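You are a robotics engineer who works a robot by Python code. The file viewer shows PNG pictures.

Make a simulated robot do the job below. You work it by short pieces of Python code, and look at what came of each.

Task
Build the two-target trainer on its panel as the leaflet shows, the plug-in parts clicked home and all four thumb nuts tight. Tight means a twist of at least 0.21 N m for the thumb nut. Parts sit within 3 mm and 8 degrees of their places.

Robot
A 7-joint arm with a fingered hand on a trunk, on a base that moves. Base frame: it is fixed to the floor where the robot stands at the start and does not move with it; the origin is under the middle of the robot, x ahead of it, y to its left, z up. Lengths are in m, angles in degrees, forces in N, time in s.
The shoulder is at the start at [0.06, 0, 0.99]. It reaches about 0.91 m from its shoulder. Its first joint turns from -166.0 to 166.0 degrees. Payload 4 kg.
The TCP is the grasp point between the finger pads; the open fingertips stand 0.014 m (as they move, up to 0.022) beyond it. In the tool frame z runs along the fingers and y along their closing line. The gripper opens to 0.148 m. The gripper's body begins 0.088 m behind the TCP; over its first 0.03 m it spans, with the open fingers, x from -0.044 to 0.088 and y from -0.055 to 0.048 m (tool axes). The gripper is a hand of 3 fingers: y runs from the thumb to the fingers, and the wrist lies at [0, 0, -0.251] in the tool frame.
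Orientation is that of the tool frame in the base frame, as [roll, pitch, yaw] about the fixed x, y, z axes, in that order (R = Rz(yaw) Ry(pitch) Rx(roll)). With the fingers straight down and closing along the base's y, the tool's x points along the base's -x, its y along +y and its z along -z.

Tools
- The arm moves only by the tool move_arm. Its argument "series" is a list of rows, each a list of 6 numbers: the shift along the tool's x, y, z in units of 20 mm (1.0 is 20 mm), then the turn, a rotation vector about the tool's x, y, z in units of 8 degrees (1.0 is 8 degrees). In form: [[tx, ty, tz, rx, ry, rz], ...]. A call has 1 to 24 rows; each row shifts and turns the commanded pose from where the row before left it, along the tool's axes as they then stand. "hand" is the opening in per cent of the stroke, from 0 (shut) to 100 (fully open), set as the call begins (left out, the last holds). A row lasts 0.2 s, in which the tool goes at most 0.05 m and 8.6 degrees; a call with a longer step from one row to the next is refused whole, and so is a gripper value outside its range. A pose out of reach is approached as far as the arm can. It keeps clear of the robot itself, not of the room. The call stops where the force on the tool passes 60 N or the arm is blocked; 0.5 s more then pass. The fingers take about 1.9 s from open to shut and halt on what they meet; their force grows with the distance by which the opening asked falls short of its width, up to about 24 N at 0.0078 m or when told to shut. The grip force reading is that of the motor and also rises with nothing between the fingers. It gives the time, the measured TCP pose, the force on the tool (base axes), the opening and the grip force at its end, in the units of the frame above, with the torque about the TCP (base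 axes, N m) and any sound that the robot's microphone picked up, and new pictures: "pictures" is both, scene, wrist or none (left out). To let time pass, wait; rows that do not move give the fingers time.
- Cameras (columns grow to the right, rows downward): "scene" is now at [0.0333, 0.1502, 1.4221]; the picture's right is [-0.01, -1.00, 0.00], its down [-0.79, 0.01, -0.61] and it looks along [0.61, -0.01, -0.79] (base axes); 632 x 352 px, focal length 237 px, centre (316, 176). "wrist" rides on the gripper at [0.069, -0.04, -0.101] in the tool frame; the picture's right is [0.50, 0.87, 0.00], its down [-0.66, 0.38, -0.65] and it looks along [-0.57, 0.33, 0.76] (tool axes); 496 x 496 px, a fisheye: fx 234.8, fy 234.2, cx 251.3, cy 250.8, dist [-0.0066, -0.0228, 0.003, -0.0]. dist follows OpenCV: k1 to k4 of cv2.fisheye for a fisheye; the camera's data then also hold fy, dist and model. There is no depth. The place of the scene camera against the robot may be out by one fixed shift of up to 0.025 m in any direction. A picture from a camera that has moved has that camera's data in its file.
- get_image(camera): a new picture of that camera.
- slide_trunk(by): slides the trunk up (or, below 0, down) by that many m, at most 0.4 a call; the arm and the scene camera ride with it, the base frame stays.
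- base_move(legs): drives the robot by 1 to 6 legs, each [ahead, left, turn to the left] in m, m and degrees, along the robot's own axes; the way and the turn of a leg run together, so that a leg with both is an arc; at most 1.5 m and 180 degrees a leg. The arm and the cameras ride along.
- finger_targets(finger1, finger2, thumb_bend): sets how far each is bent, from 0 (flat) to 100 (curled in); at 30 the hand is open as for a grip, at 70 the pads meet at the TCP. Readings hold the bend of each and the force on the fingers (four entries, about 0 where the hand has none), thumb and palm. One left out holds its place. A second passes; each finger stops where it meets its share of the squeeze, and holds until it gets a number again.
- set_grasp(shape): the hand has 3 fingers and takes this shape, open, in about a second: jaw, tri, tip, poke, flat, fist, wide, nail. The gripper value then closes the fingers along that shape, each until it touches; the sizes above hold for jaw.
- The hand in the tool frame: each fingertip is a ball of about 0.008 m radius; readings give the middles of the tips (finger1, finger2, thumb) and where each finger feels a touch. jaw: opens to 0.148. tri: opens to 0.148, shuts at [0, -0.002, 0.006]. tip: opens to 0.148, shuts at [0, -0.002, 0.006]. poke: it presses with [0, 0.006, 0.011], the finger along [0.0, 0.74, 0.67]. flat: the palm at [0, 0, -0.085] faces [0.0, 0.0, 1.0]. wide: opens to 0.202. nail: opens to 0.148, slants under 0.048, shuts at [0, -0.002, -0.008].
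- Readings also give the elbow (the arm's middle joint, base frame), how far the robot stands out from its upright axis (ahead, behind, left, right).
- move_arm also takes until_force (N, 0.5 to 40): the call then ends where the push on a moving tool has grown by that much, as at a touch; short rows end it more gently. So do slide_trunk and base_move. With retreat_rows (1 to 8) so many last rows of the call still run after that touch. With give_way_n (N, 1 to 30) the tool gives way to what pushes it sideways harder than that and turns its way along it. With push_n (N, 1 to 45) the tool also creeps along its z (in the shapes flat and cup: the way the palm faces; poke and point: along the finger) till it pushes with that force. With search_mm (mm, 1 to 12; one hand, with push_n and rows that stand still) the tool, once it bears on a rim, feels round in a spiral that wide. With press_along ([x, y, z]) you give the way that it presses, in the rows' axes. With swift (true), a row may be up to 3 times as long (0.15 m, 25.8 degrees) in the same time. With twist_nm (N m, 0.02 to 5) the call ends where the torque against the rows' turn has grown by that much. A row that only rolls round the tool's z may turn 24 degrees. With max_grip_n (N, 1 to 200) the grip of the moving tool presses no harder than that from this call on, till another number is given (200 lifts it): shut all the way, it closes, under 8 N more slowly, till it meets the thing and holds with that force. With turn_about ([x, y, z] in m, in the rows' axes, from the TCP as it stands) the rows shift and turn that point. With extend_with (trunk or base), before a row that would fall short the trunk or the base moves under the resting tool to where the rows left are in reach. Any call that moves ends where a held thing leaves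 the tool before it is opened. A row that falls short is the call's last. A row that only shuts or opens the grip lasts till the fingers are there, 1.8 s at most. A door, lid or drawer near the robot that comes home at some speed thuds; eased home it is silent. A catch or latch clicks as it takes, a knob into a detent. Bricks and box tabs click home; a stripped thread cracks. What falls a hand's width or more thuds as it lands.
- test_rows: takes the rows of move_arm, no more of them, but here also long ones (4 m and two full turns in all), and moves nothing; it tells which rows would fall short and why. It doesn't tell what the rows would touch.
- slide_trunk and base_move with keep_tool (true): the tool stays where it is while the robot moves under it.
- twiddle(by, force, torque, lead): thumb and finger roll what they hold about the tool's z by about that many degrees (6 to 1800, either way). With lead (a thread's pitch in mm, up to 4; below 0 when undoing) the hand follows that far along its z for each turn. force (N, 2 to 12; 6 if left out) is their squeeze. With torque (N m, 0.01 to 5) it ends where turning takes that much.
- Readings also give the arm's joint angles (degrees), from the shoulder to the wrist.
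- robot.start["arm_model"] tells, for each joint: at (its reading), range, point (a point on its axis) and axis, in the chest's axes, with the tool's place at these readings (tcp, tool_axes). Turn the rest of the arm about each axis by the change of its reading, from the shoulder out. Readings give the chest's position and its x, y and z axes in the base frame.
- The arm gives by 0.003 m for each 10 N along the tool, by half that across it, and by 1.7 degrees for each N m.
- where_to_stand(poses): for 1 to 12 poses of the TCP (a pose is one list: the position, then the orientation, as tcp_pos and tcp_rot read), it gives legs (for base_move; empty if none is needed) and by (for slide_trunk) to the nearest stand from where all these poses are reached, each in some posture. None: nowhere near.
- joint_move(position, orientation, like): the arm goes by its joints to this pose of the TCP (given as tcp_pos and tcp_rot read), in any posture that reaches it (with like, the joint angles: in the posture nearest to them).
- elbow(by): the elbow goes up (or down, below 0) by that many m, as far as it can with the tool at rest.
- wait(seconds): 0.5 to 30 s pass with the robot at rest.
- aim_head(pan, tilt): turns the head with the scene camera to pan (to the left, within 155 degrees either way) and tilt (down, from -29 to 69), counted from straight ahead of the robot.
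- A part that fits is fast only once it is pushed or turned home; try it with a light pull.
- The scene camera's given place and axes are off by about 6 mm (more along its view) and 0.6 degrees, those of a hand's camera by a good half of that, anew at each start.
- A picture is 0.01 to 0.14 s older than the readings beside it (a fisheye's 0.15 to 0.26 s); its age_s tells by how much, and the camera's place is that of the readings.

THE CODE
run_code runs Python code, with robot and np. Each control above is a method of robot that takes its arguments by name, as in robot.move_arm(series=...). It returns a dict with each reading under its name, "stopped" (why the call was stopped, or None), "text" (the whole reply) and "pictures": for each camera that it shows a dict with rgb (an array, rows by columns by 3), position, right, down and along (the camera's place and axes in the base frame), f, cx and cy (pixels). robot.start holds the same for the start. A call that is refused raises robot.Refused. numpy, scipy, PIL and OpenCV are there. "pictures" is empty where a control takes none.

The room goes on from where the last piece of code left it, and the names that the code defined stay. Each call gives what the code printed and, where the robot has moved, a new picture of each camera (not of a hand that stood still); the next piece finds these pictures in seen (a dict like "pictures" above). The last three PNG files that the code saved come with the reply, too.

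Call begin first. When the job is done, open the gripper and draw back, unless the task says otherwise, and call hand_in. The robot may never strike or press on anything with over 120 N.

Request:
begin()

```text
The code runs in /workdir/runs/start0.
t: 0.0
tcp_pos: [0.3331, -0.2147, 1.1043]
tcp_rot: [-180.0, 0.0, 179.9]
force: [-0.1, -0.8, 0.7]
torque: [0.02, 0.03, -0.02]
width: 0.1481
gripper_force: 0.2
shape: jaw
bend: [30.0, 30.0, 30.0]
finger forces: [0.0, 0.0, 0.0, 0.1, 0.1, 0.0]
fingertips: [[0.071, 0.0415, 0.0056], [-0.0704, 0.0406, 0.0056], [0.0006, -0.0819, 0.0055]]
joint angles: [-1.8, -3.0, -37.9, 94.1, -1.9, 88.2, -126.0]
elbow: [0.0725, -0.0227, 1.3301]
trunk travel left (down, up): [-0.425, 0.165]
robot x, y, heading: [0.0001, -0.002, -0.2]
stands out: [0.416, 0.285, 0.329, 0.305]
chest position: [0.0003, 0.0004, 0.9906]
chest axes: [[1.0, 0.0, 0.0], [0.0, 1.0, 0.0], [0.0, 0.0, 1.0]]
head pan, tilt: [-0.5, 52.6]
at 0 s; pictures: scene, wrist
```

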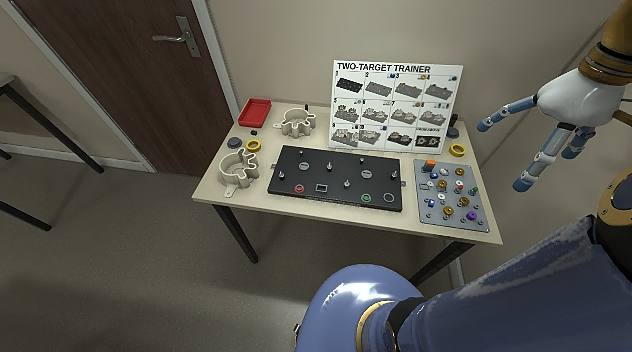

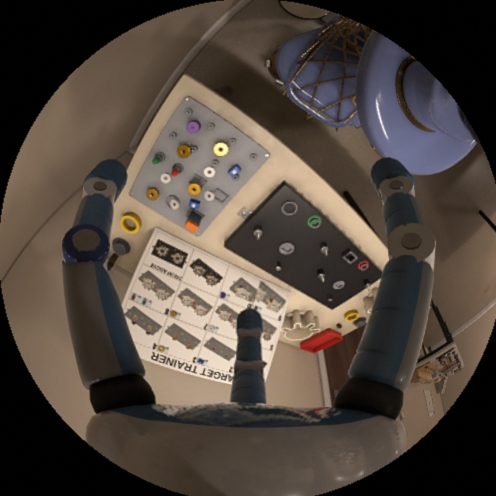

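```python
from PIL import Image
import cv2, json
s=robot.start
print({k:v for k,v in s.items() if k not in('pictures','text')})
for c,p in s['pictures'].items():
    print(c,{k:v for k,v in p.items() if k!='rgb'})
def crop(img,box,scale,name):
    im=Image.fromarray(img).crop(box)
    im=im.resize((int(im.width*scale),int(im.height*scale)),Image.LANCZOS)
    im.save(name)
crop(s['pictures']['scene']['rgb'],(180,50,510,250),4,'a.png')
crop(s['pictures']['wrist']['rgb'],(100,70,400,400),4,'b.png')
```

```text
{'stopped': None, 't': 0.0, 'tcp_pos': [0.3331, -0.2147, 1.1043], 'tcp_rot': [-180.0, 0.0, 179.9], 'force': [-0.1, -0.8, 0.7], 'torque': [0.02, 0.03, -0.02], 'width': 0.1481, 'gripper_force': 0.2, 'shape': 'jaw', 'bend': [30.0, 30.0, 30.0], 'finger forces': [0.0, 0.0, 0.0, 0.1, 0.1, 0.0], 'fingertips': [[0.071, 0.0415, 0.0056], [-0.0704, 0.0406, 0.0056], [0.0006, -0.0819, 0.0055]], 'joint angles': [-1.8, -3.0, -37.9, 94.1, -1.9, 88.2, -126.0], 'elbow': [0.0725, -0.0227, 1.3301], 'trunk travel left (down, up)': [-0.425, 0.165], 'robot x, y, heading': [0.0001, -0.002, -0.2], 'stands out': [0.416, 0.285, 0.329, 0.305], 'chest position': [0.0003, 0.0004, 0.9906], 'chest axes': [[1.0, 0.0, 0.0], [0.0, 1.0, 0.0], [0.0, 0.0, 1.0]], 'head pan, tilt': [-0.5, 52.6], 'arm_model': {'at': [-1.78, -3.03, -37.88, 94.15, -1.87, 88.24, -126.0], 'range': [[-164.0, 164.0], [-84.0, 118.0], [-147.0, 147.0], [2.0, 147.0], [-164.0, 164.0], [-115.0, 115.0], [-172.0, 172.0]], 'point': [[0.06, 0.0, -0.1617], [0.06, 0.0, 0.0002], [0.0547, -0.0002, 0.101], [0.0717, -0.0221, 0.3378], [0.1556, -0.0845, 0.3712], [0.3334, -0.2137, 0.3644], [0.3334, -0.2137, 0.2944]], 'axis': [[0.0, 0.0, -1.0], [-0.031, 0.9995, 0.0], [-0.0529, -0.0017, 0.9986], [0.5883, 0.808, 0.0325], [0.8086, -0.5876, -0.0306], [0.5878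, 0.809, 0.0], [0.0, -0.0001, -1.0]], 'slides': [False, False, False, False, False, False, False], 'tcp': [0.3334, -0.2137, 0.1137], 'tool_axes': [[-1.0, 0.0, 0.0], [0.0, 1.0, -0.0001], [0.0, -0.0001, -1.0]]}}
scene {'position': array([0.0333, 0.1502, 1.4221]), 'right': array([-0.0083, -1.    ,  0.    ]), 'down': array([-0.7939,  0.0066, -0.608 ]), 'along': array([ 0.608 , -0.0051, -0.7939]), 'f': 237.2, 'cx': 316.0, 'cy': 176.0, 'age_s': 0.022}
wrist {'position': array([ 0.264 , -0.253 ,  1.2035]), 'right': array([-0.5002,  0.8659, -0.0011]), 'down': array([0.6551, 0.3792, 0.6536]), 'along': array([ 0.5664,  0.3261, -0.7569]), 'f': 234.8, 'cx': 251.3, 'cy': 250.8, 'fy': 234.2, 'dist': array([-0.0066, -0.0228,  0.003 , -0.    ]), 'model': 'fisheye', 'age_s': 0.155}
at 0 s; pictures: a.png, b.png
```

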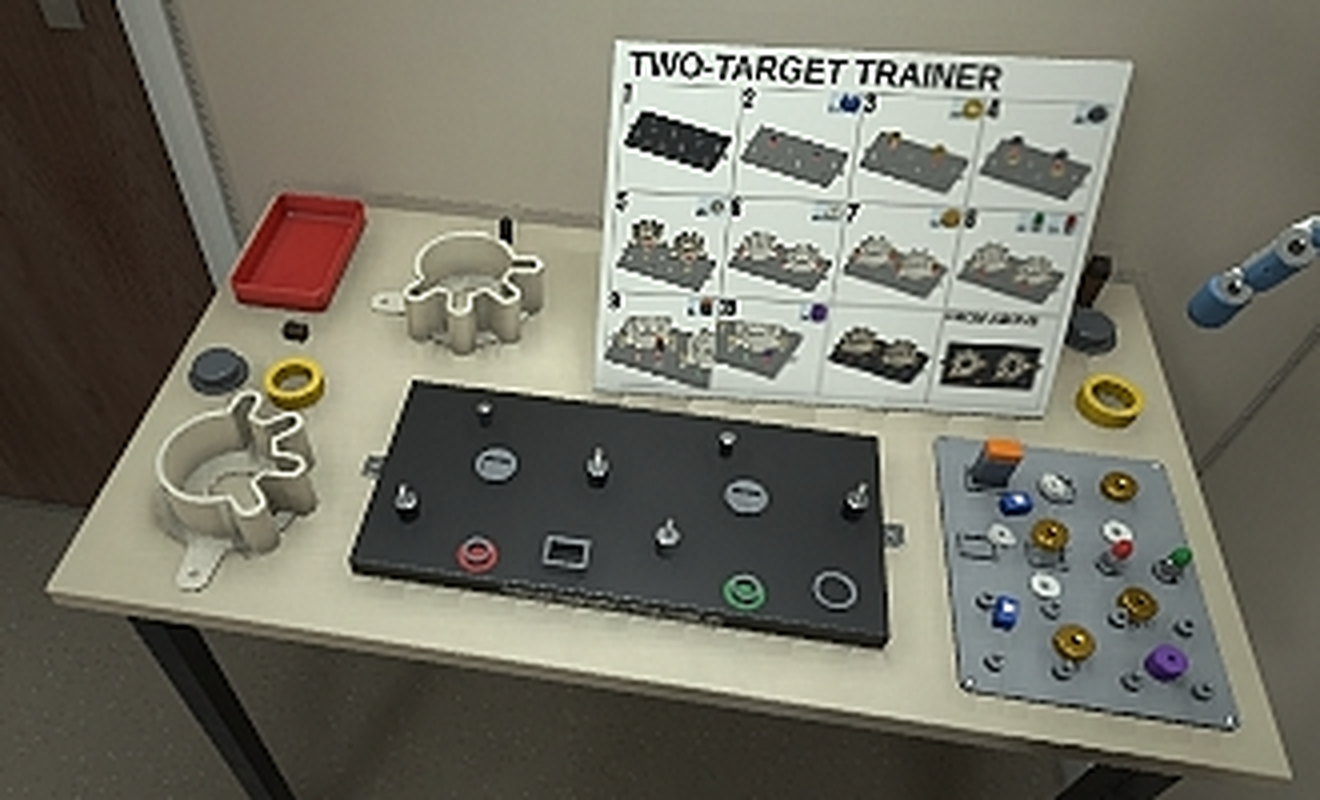

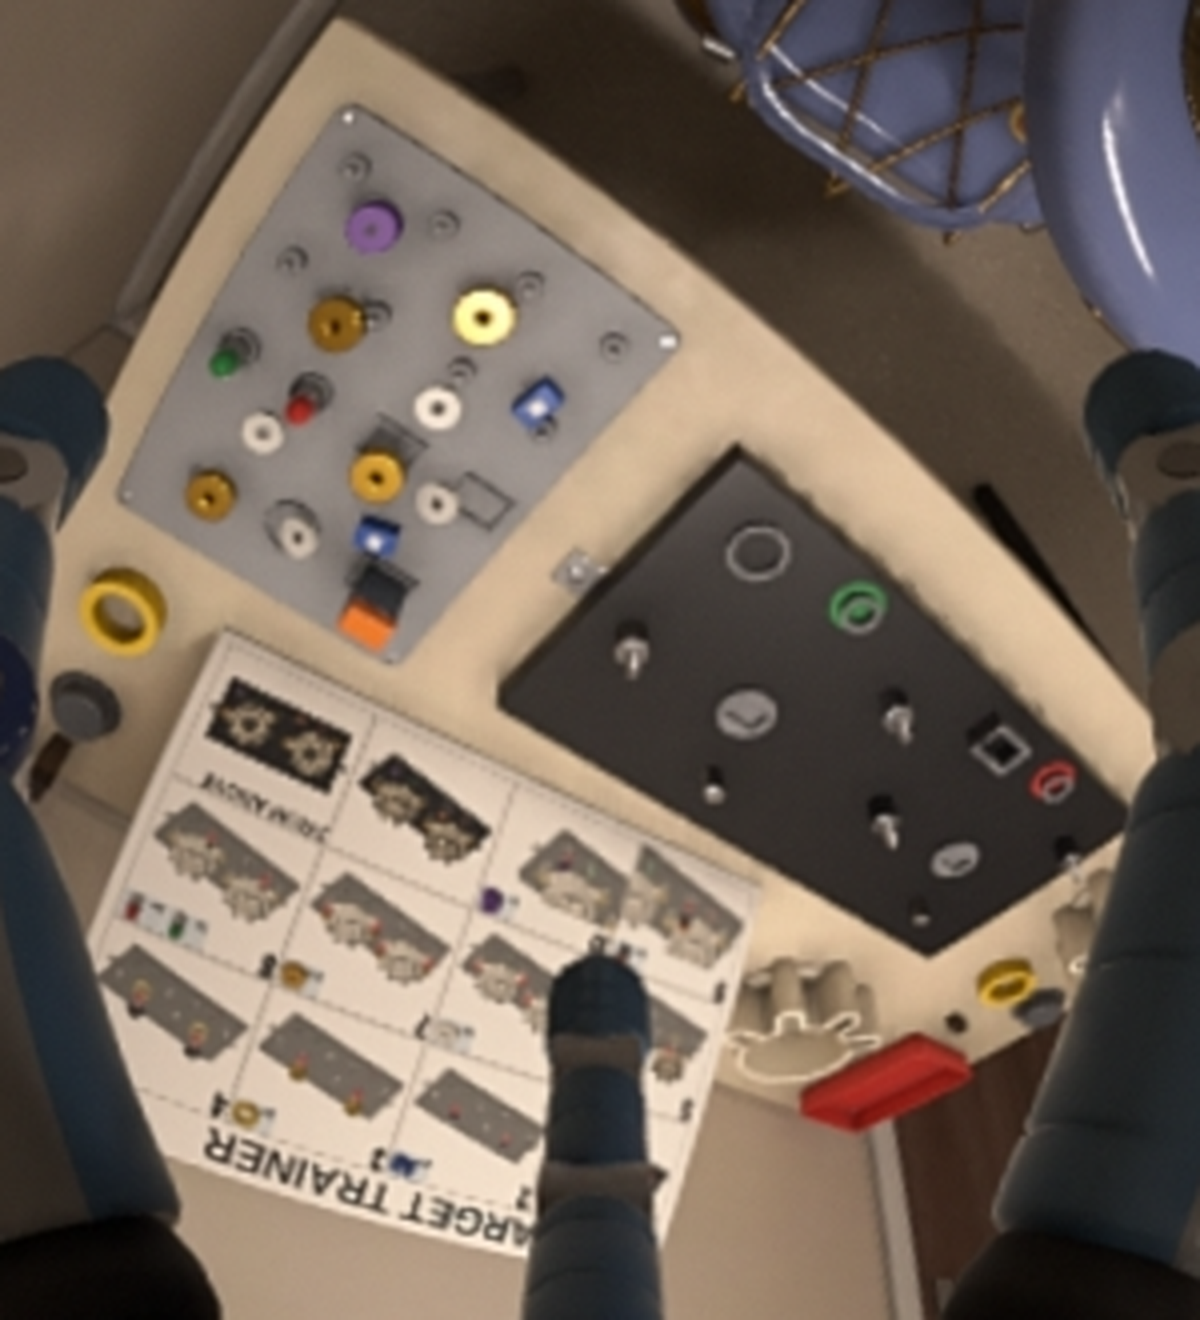

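```python
from scipy.spatial.transform import Rotation as Rot
import time, pickle
np.set_printoptions(precision=4,suppress=True,linewidth=160)
def ray(p,u,v):
    if p.get('model')=='fisheye':
        x=(u-p['cx'])/p['f']; y=(v-p['cy'])/p['fy']
        td=np.hypot(x,y); th=td; k=p['dist']
        for _ in range(20):
            f=th*(1+k[0]*th**2+k[1]*th**4+k[2]*th**6+k[3]*th**8)-td
            df=1+3*k[0]*th**2+5*k[1]*th**4+7*k[2]*th**6+9*k[3]*th**8
            th-=f/df
        s=np.sin(th)/td if td>1e-9 else 1
        d=np.array([x*s,y*s,np.cos(th)])
    else:
        d=np.array([(u-p['cx'])/p['f'],(v-p['cy'])/p['f'],1.0]); d/=np.linalg.norm(d)
    return d[0]*np.array(p['right'])+d[1]*np.array(p['down'])+d[2]*np.array(p['along'])
def proj(p,X):
    X=np.asarray(X,float); D=X-np.array(p['position'])
    x=D@np.array(p['right']); y=D@np.array(p['down']); z=D@np.array(p['along'])
    if p.get('model')=='fisheye':
        r=np.hypot(x,y)+1e-12; th=np.arctan2(r,z); k=p['dist']
        td=th*(1+k[0]*th**2+k[1]*th**4+k[2]*th**6+k[3]*th**8)
        return np.stack([p['cx']+p['f']*td*x/r,p['cy']+p['fy']*td*y/r],-1)
    return np.stack([p['cx']+p['f']*x/z,p['cy']+p['f']*y/z],-1)
def onz(p,u,v,z):
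    d=ray(p,u,v); o=np.array(p['position']); return o+d*(z-o[2])/d[2]
def tri(obs):
    A=np.zeros((3,3)); b=np.zeros(3)
    for p,u,v in obs:
        d=ray(p,u,v); M=np.eye(3)-np.outer(d,d); A+=M; b+=M@np.array(p['position'])
    X=np.linalg.solve(A,b)
    return X,[np.round(proj(p,X)-[u,v],1) for p,u,v in obs]
S0=s['pictures']['scene']; W0=s['pictures']['wrist']
def a(u,v): return (S0,180+u/4-.5,50+v/4-.5)
def b(u,v): return (W0,100+u/4-.5,70+v/4-.5)
for n,o in dict(tablecorner=[a(1290,775),b(340,17)],panelFR=[a(888,635),b(738,450)],panelBR=[a(877,438),b(498,705)],panelBL=[a(415,382),b(930,957)],
  leafBR=[a(1043,415),b(226,630)],leafBL=[a(595,388),b(762,884)],knob=[a(1167,660),b(374,228)],orange=[a(1003,448),b(367,625)],sock=[a(746,496),b(746,714)],sock2=[a(496,464),b(955,859)],
  leafTR=[a(1132,62),b(20,1110)], yellow=[a(1110,396),b(122,614)],kitFL=[a(967,684),b(668,342)],kitFR=[a(1230,720),b(348,117)]).items():
    print(n,*tri(o))
```

```text
tablecorner [ 0.2888 -0.3707  0.7785] [array([-2.1, -1.7]), array([-0.3, -3. ])]
panelFR [ 0.3889 -0.1102  0.7959] [array([-0.1, -0.2]), array([ 0. , -0.3])]
panelBR [ 0.5786 -0.1413  0.8051] [array([-0. , -0.2]), array([ 0. , -0.3])]
panelBL [0.6529 0.2652 0.7979] [array([0.1, 0.6]), array([-0.2,  0.7])]
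leafBR [ 0.6082 -0.2966  0.8017] [array([-0.1, -0.3]), array([ 0.1, -0.5])]
leafBL [0.6565 0.0991 0.7838] [array([0.1, 0.9]), array([-0.4,  1.1])]
knob [ 0.3682 -0.3069  0.8007] [array([-1.2, -1.5]), array([ 0.2, -2.8])]
orange [ 0.5411 -0.228   0.8349] [array([-0.1, -0.3]), array([ 0.1, -0.6])]
sock [ 0.5152 -0.0189  0.8055] [array([-0. , -0.2]), array([ 0. , -0.2])]
sock2 [0.5515 0.1882 0.8025] [array([0.1, 0.4]), array([-0.1,  0.5])]
leafTR [ 0.7561 -0.3137  1.0449] [array([ 0. , -0.2]), array([ 0. , -0.3])]
yellow [ 0.6199 -0.3558  0.8121] [array([-0.1, -0.1]), array([-0.1, -0.2])]
kitFL [ 0.3599 -0.1652  0.7804] [array([-0.7, -1.5]), array([ 0.4, -2.4])]
kitFR [ 0.3291 -0.3439  0.7836] [array([-1.8, -1.9]), array([-0.1, -3.4])]
at 0 s; pictures: none, as the robot has not moved
```

```python
ST=dict(s)
def upd(r):
    global ST
    if 'tcp_pos' in r: ST=r
    return r
def RR(rpy): return Rot.from_euler('xyz',rpy,degrees=True).as_matrix()
def rpy(R): return Rot.from_matrix(R).as_euler('xyz',degrees=True)
def cur(): return np.array(ST['tcp_pos'],float),RR(ST['tcp_rot'])
def Rz(a): return Rot.from_euler('z',a,degrees=True).as_matrix()
def down(yaw):
    # tool z down; tool x axis at world azimuth yaw
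    return RR([180,0,yaw])
def rows_between(p0,R0,p1,R1,step=0.04,astep=8.0,nmin=1):
    rv=Rot.from_matrix(R0.T@R1).as_rotvec(); ang=np.degrees(np.linalg.norm(rv))
    n=int(max(nmin,np.ceil(np.linalg.norm(p1-p0)/step-1e-9),np.ceil(ang/astep-1e-9)))
    rows=[];R=R0.copy();dR=Rot.from_rotvec(rv/n).as_matrix()
    for i in range(n):
        t=R.T@((p1-p0)/n)/0.02
        rows.append([float(x) for x in list(t)+list(np.degrees(rv)/n/8)])
        R=R@dR
    return rows
def brief(r,tag=''):
    print(tag,'t',r.get('t'),'pos',r['tcp_pos'],'rot',r['tcp_rot'],'F',r['force'],'T',r.get('torque'),'w',r['width'],'gf',r['gripper_force'],'stop',r['stopped'], ('SOUND '+str(r.get('sound'))) if r.get('sound') else '')
def goto(p,R=None,step=0.04,astep=8.0,quiet=False,nmin=1,**kw):
    p0,R0=cur()
    if R is None: R=R0
    rows=rows_between(p0,R0,np.array(p,float),R,step,astep,nmin)
    while rows:
        r=upd(robot.move_arm(series=rows[:24],**kw)); rows=rows[24:]
        if r['stopped']: break
    if not quiet or r['stopped']: brief(r)
    return r
def test(p,R):
    p0,R0=cur()
    rows=rows_between(p0,R0,np.array(p,float),R,0.1,20)
    return robot.test_rows(series=rows)['text']
def pic(c='wrist'):
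    r=robot.get_image(camera=c); return r['pictures'][c]
def ortho(p,c,e1,e2,w,h,res):
    # picture of plane around c; e1 = picture right, e2 = picture up
    nx=int(w/res);ny=int(h/res)
    xs=(np.arange(nx)-nx/2+.5)*res; ys=-(np.arange(ny)-ny/2+.5)*res
    X=np.array(c)[None,None]+xs[None,:,None]*np.array(e1)+ys[:,None,None]*np.array(e2)
    uv=proj(p,X).astype(np.float32)
    return cv2.remap(p['rgb'],uv[...,0],uv[...,1],cv2.INTER_CUBIC)
CAM=np.array([0.069,-0.04,-0.101])
Le1=np.array([-0.12,-0.993,0]); Le2=np.array([0.50,-0.06,0.865]); Le2-=Le1*(Le1@Le2); Le1/=np.linalg.norm(Le1); Le2/=np.linalg.norm(Le2)
Ln=np.cross(Le1,Le2); Lo=np.array([0.656,0.099,0.79]); print(Ln)
# tool tilted: z 45 deg below horizontal, camera on the under side
def Rlook(el,az,roll):
    z=np.array([np.cos(np.radians(el))*np.cos(np.radians(az)),np.cos(np.radians(el))*np.sin(np.radians(az)),-np.sin(np.radians(el))])
    y=np.array([-np.sin(np.radians(az)),np.cos(np.radians(az)),0]); x=np.cross(y,z)
    return np.stack([x,y,z],1)@Rz(roll)
for roll in (30,):
  R=Rlook(50,-7,roll); print(R, R@CAM)
  for u in (0.1,0.3):
    c=Lo+Le1*u+Le2*0.2+Ln*0.2
    p=c-R@CAM
    print(p,[(p+R@np.array(f)-Lo)@Ln for f in ST['fingertips']]); print(test(p,R))
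```

```text
[-0.858   0.1037  0.5031]
[[-0.5975  0.4857  0.638 ]
 [ 0.5771  0.8129 -0.0783]
 [-0.5567  0.3214 -0.766 ]] [-0.1251  0.0152  0.0261]
[ 0.6974 -0.0068  1.0374] [np.float64(0.08636730953770529), np.float64(0.04517177266291331), np.float64(0.08694374576352178)]
every row is in reach
fingertips at the last pose, as now bent (base frame): [[0.678, 0.069, 1.006], [0.763, -0.013, 1.085], [0.661, -0.072, 1.006]]
[ 0.6734 -0.2054  1.0374] [np.float64(0.08636730953770529), np.float64(0.0451717726629133), np.float64(0.08694374576352176)]
every row is in reach
fingertips at the last pose, as now bent (base frame): [[0.655, -0.13, 1.006], [0.74, -0.212, 1.085], [0.638, -0.271, 1.006]]
at 0 s; pictures: scene, wrist
```

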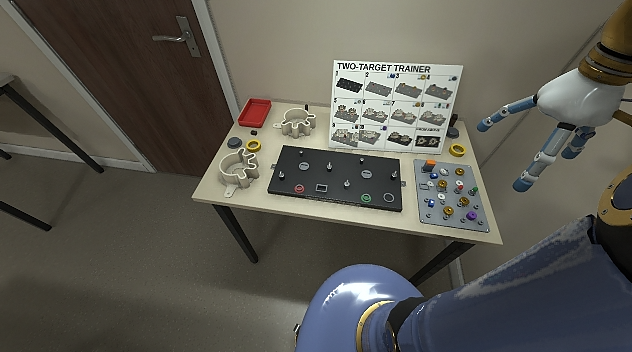

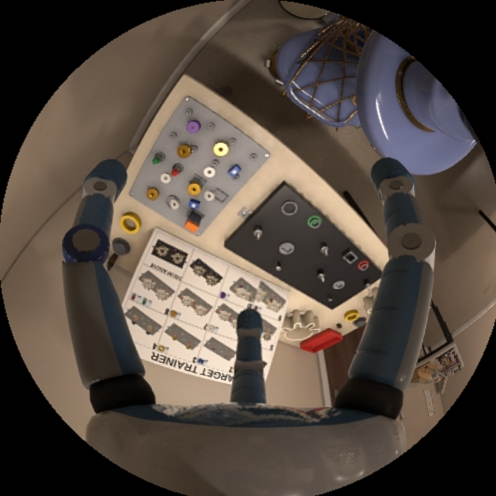

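```python
R=Rlook(45,-7,30)
c=Lo+Le1*0.2+Le2*0.19+Ln*0.24
goto(c-R@CAM,R)
robot.wait(seconds=0.5)
L1=pic()
im=ortho(L1,Lo+Le1*0.2+Le2*0.15,Le1,Le2,0.48,0.36,0.0004)
Image.fromarray(im).save('a.png'); print(ST['text'])
```

```text
t 2.3 pos [0.648, -0.1015, 1.0595] rot [153.3, 37.7, 133.9] F [0.0, 0.5, -0.1] T [0.02, -0.01, -0.02] w 0.1481 gf 0.1 stop None 
t: 2.3
tcp_pos: [0.648, -0.1015, 1.0595]
tcp_rot: [153.3, 37.7, 133.9]
force: [0.0, 0.5, -0.1]
torque: [0.02, -0.01, -0.02]
width: 0.1481
gripper_force: 0.1
shape: jaw
bend: [30.0, 30.0, 30.0]
finger forces: [0.1, 0.0, 0.0, 0.0, 0.0, 0.0]
fingertips: [[0.071, 0.0415, 0.0056], [-0.0704, 0.0406, 0.0056], [0.0006, -0.0819, 0.0055]]
joint angles: [-11.7, 12.8, -26.8, 98.1, 21.8, 26.8, -81.0]
elbow: [0.1704, 0.0025, 1.3116]
joints allow a turn about the tool's z of: [280.0, -100.0]
trunk travel left (down, up): [-0.425, 0.165]
robot x, y, heading: [0.0001, -0.002, -0.2]
stands out: [0.722, 0.285, 0.329, 0.261]
chest position: [-0.0, 0.0003, 0.9906]
chest axes: [[1.0, 0.0, 0.0003], [0.0, 1.0, 0.0001], [-0.0003, -0.0001, 1.0]]
head pan, tilt: [-0.5, 52.5]
at 3 s; pictures: scene, wrist, a.png
```

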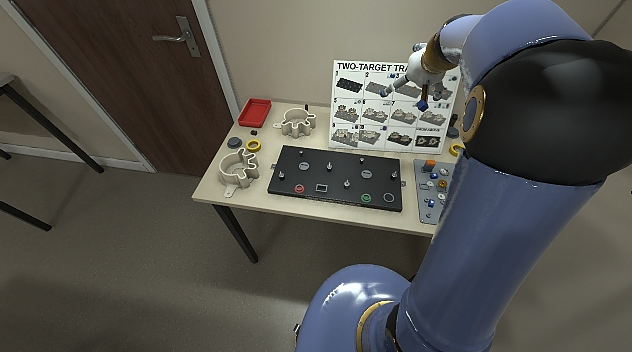

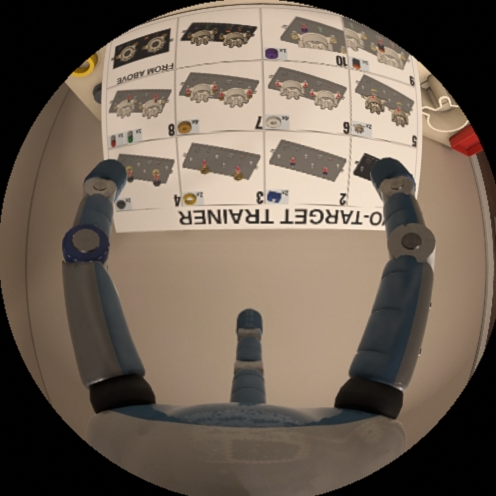

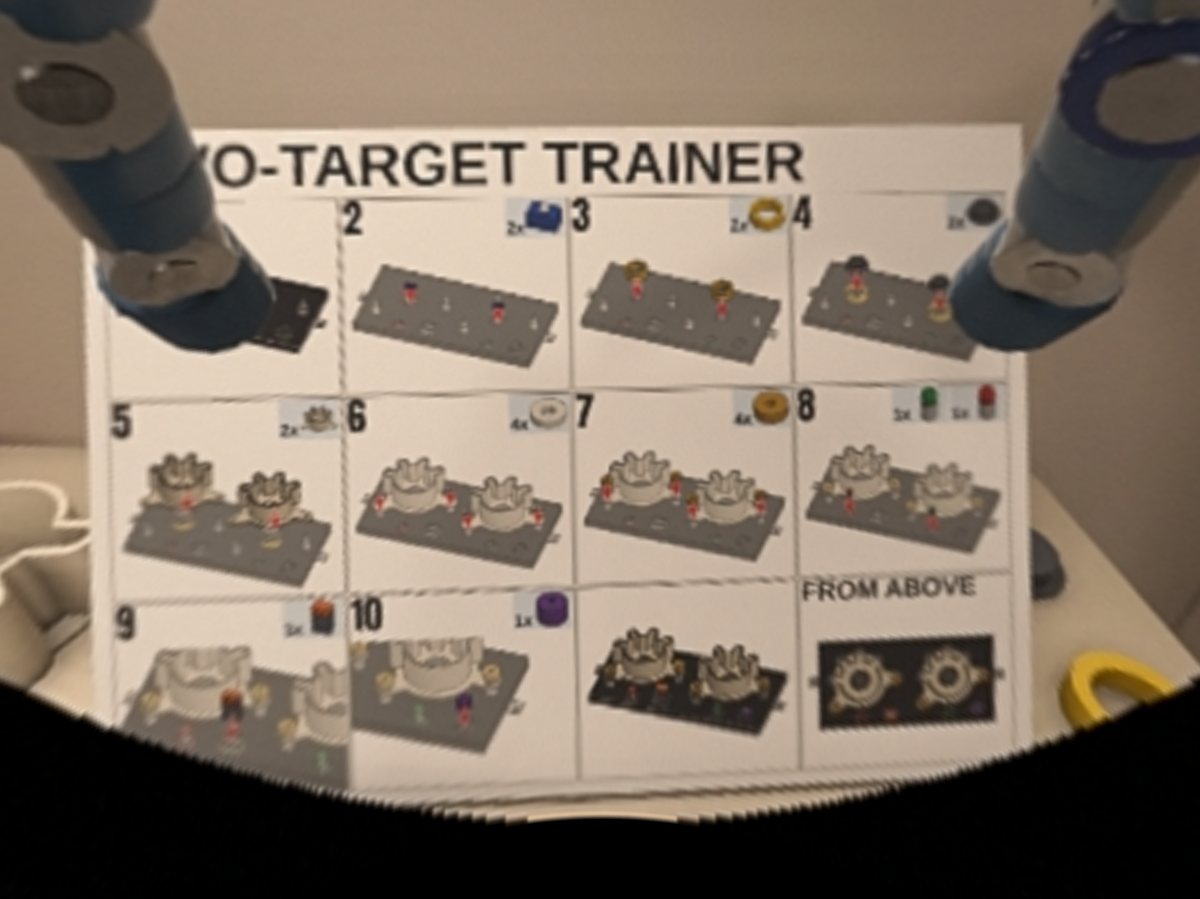

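```python
def lookleaf(u,v,el,d,clear=0.025):
    R=Rlook(el,-7,30)
    # put the target 22 deg above the picture's middle
    al=R@np.array([-0.57,0.33,0.76]); dn=R@np.array([-0.66,0.38,-0.65])
    dirv=al*np.cos(np.radians(22))-dn*np.sin(np.radians(22)); dirv/=np.linalg.norm(dirv)
    T=Lo+Le1*u+Le2*v
    c=T-dirv*d; p=c-R@CAM
    tips=[p+R@np.array(f) for f in ST['fingertips']]
    cl=min((t-Lo)@Ln for t in tips)-0.008
    return p,R,cl,min(t[2] for t in tips),c
for v,el,d in ((0.23,45,0.19),(0.14,48,0.19),(0.05,55,0.19)):
    p,R,cl,zm,c=lookleaf(0.2,v,el,d); print(p,cl,zm,c)
V=[]
for (u,v,el,d) in ((0.30,0.22,45,0.19),(0.13,0.22,45,0.19),(0.10,0.13,48,0.19),(0.28,0.13,48,0.19),(0.29,0.05,55,0.19),(0.10,0.05,55,0.19)):
    p,R,cl,zm,c=lookleaf(u,v,el,d)
    if cl<0.02 or zm<0.87: print('skip',cl,zm); continue
    goto(p,R); robot.wait(seconds=0.5); P=pic()
    V.append((P,u,v))
ims=[ortho(P,Lo+Le1*u+Le2*(v-0.005),Le1,Le2,0.21,0.11,0.00025) for P,u,v in V]
print(len(ims))
for i,n in enumerate('abc'):
    if len(ims)>=2*i+2: Image.fromarray(np.vstack(ims[2*i:2*i+2])).save(n+'.png')
```

```text
[ 0.7043 -0.1083  1.0572] 0.03732217409903424 1.024000564228108 [ 0.5775 -0.0928  1.0722]
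[ 0.663  -0.1033  0.9816] 0.031255805190209 0.9497480548261248 [ 0.5371 -0.088   1.0033]
[ 0.6269 -0.0989  0.9081] 0.01671179703625889 0.8797683298141767 [ 0.5045 -0.0841  0.945 ]
 t 3.9 pos [0.6863, -0.2068, 1.0485] rot [153.9, 37.6, 134.0] F [0.7, 0.7, 0.5] T [-0.02, 0.01, -0.01] w 0.1481 gf 0.1 stop None 
 t 5.8 pos [0.7089, -0.0357, 1.0489] rot [153.0, 37.9, 133.1] F [-0.1, 0.0, 0.1] T [-0.01, 0.02, -0.04] w 0.1481 gf 0.0 stop None 
 t 7.2 pos [0.6689, -0.005, 0.9739] rot [155.7, 35.5, 135.4] F [-0.1, -0.3, -0.4] T [0.0, 0.04, 0.0] w 0.1481 gf 0.0 stop None 
 t 9.2 pos [0.6498, -0.1797, 0.9719] rot [155.9, 35.4, 135.7] F [-0.1, 0.1, -0.9] T [0.0, -0.02, -0.03] w 0.1481 gf 0.1 stop None 
skip 0.016711797036258937 0.8797683298141767
skip 0.016711797036258986 0.8797683298141767
4
at 10 s; pictures: scene, wrist, a.png, b.png
```

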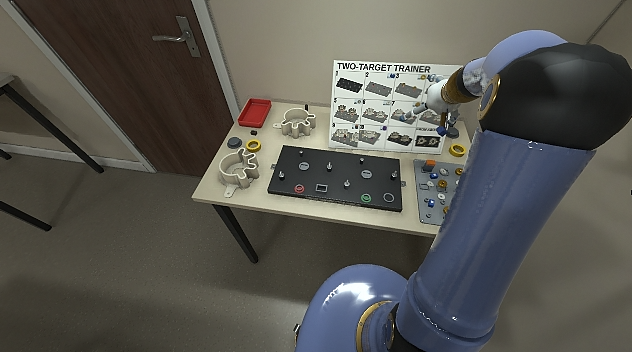

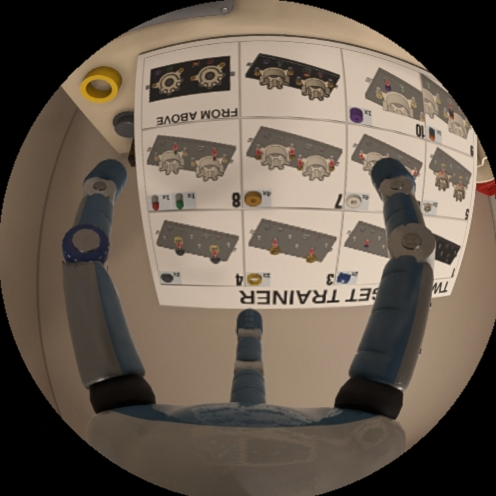

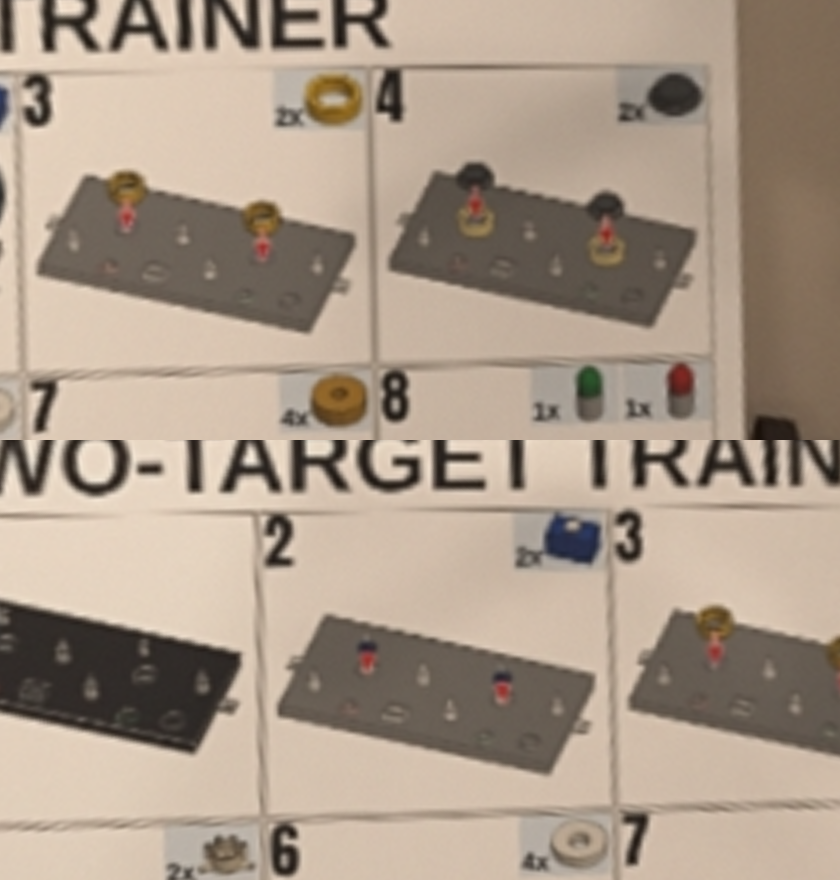

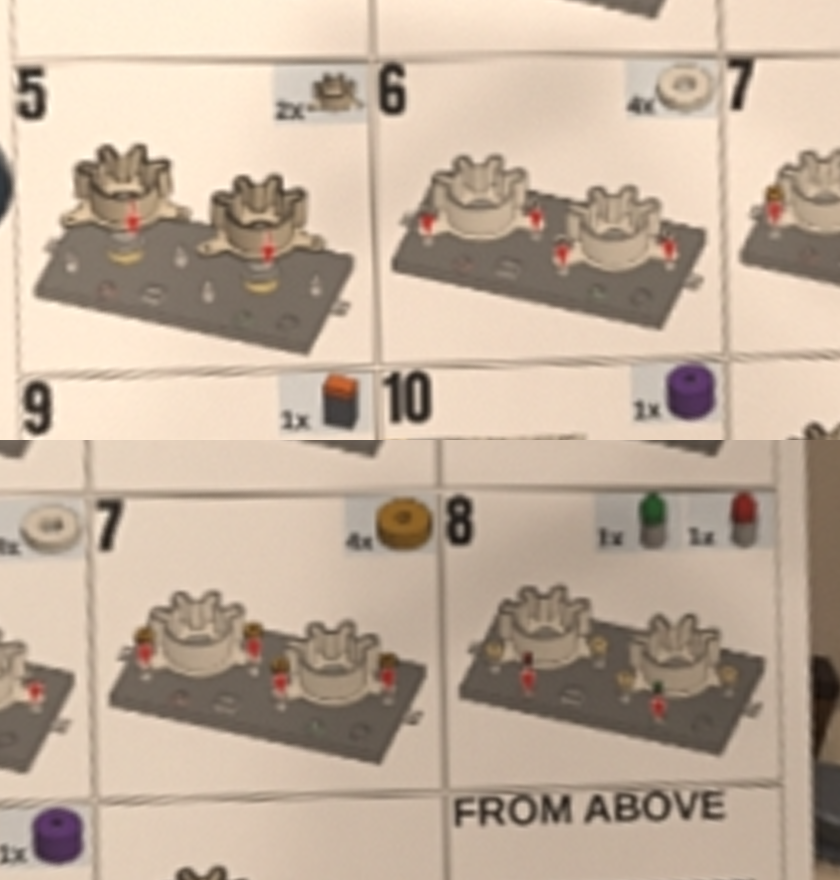

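```python
V2=[]
for (u,v,el,d) in ((0.29,0.06,48,0.19),(0.10,0.06,48,0.19)):
    p,R,cl,zm,c=lookleaf(u,v,el,d)
    print(cl,zm)
    if cl<0.02 or zm<0.87: print('skip',cl,zm); continue
    goto(p,R); robot.wait(seconds=0.5); P=pic()
    V2.append((P,u,v))
ims=[ortho(P,Lo+Le1*u+Le2*(0.04),Le1,Le2,0.21,0.095,0.00018) for P,u,v in V2]
Image.fromarray(np.vstack(ims)).save('a.png')
```

```text
0.03125580519020901 0.880611107443604
 t 10.5 pos [0.6108, -0.1889, 0.9113] rot [156.0, 35.6, 135.0] F [-0.2, 0.3, -0.2] T [-0.02, 0.0, 0.01] w 0.1481 gf 0.0 stop None 
0.031255805190208964 0.880611107443604
 t 12.8 pos [0.6327, -0.0021, 0.9155] rot [155.5, 35.5, 134.9] F [0.2, 1.1, 0.2] T [-0.01, 0.03, 0.0] w 0.1481 gf 0.0 stop None
at 13 s; pictures: scene, wrist, a.png
```

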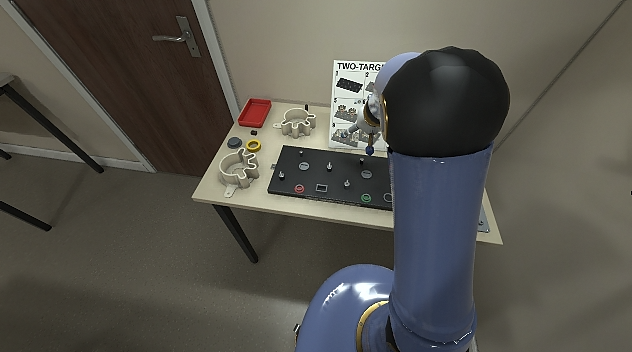

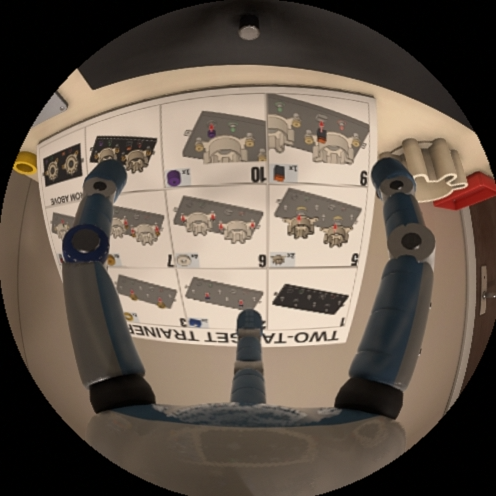

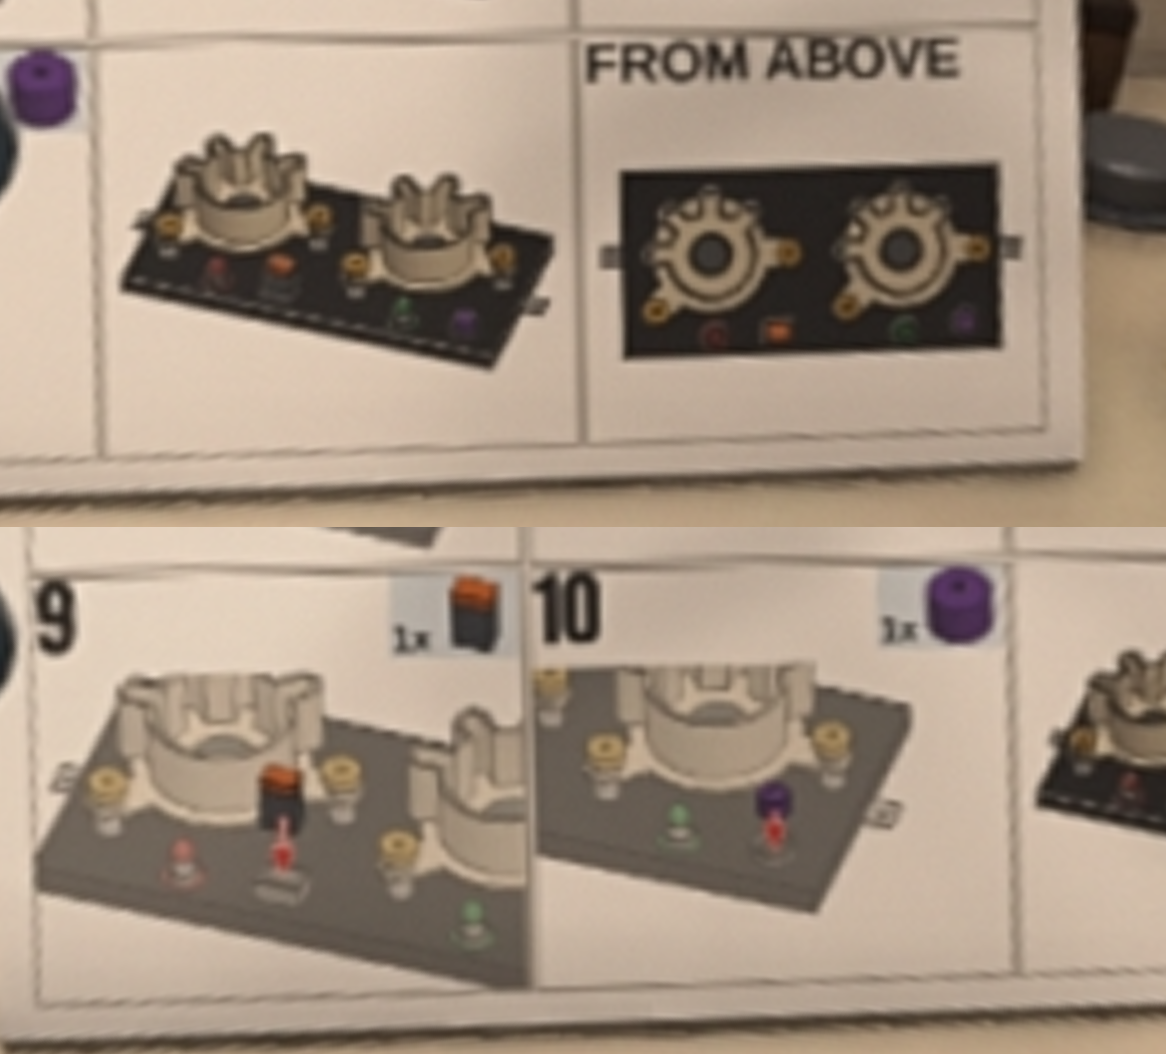

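```python
SV=[]
def snap(tag=None,store=True):
    r=upd(robot.wait(seconds=0.5)); P=pic(); P['tcp']=np.array(r['tcp_pos']); P['R']=RR(r['tcp_rot']); P['tag']=tag; P['q']=r['joint angles']; P['tips']=np.array(r['fingertips'])
    if store: SV.append(P)
    return P
def top(P,c,w,h,res):
    # picture up = +x, picture right = -y
    return ortho(P,c,[0,-1,0],[1,0,0],w,h,res)
goto([0.52,-0.0,0.97],down(150))
goto([0.49,-0.02,0.91],down(150)); P1=snap('panelR')
goto([0.52,0.19,0.91],down(150)); P2=snap('panelL')
goto([0.46,-0.26,0.92],down(150)); P3=snap('kit')
for P in SV:
    print(P['R'].T@(P['position']-P['tcp']), P['R'].T@P['along'],P['R'].T@P['right'],P['q'])
Image.fromarray(top(P1,[0.50,-0.02,0.80],0.26,0.24,0.00025)).save('a.png')
Image.fromarray(top(P2,[0.53,0.19,0.80],0.26,0.24,0.00025)).save('b.png')
Image.fromarray(top(P3,[0.45,-0.27,0.79],0.26,0.26,0.00025)).save('c.png')
```

```text
t 15.0 pos [0.5238, 0.0017, 0.9682] rot [179.9, 0.0, 150.1] F [0.1, -1.1, -0.7] T [-0.04, -0.01, -0.01] w 0.1481 gf 0.0 stop None 
 t 15.8 pos [0.4903, -0.0166, 0.906] rot [179.9, -0.1, 150.2] F [0.8, 0.3, 0.3] T [0.01, -0.02, -0.02] w 0.1481 gf 0.1 stop None 
 t 18.5 pos [0.5212, 0.1865, 0.9148] rot [-180.0, -0.2, 150.1] F [0.3, 0.1, -0.3] T [0.03, 0.0, 0.03] w 0.1481 gf 0.1 stop None 
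 t 22.4 pos [0.4573, -0.2595, 0.9219] rot [-179.9, 0.1, 149.7] F [-0.1, 0.0, -0.4] T [-0.01, -0.03, -0.04] w 0.1481 gf 0.1 stop None 
[ 0.0704 -0.0411 -0.1007] [-0.5664  0.3282  0.756 ] [0.5015 0.8652 0.0001] [-38.1, 24.9, -51.1, 104.5, 22.0, 61.3, -81.4]
[ 0.0694 -0.0396 -0.0987] [-0.5668  0.3273  0.7561] [0.5005 0.8658 0.0004] [-52.8, 34.9, -45.6, 87.3, 26.1, 68.9, -57.3]
[ 0.0677 -0.0402 -0.0993] [-0.5659  0.3262  0.7571] [0.5    0.8661 0.0007] [-3.2, 32.3, -51.2, 92.5, 26.5, 68.0, -113.4]
at 23 s; pictures: scene, wrist, a.png, b.png, c.png
```

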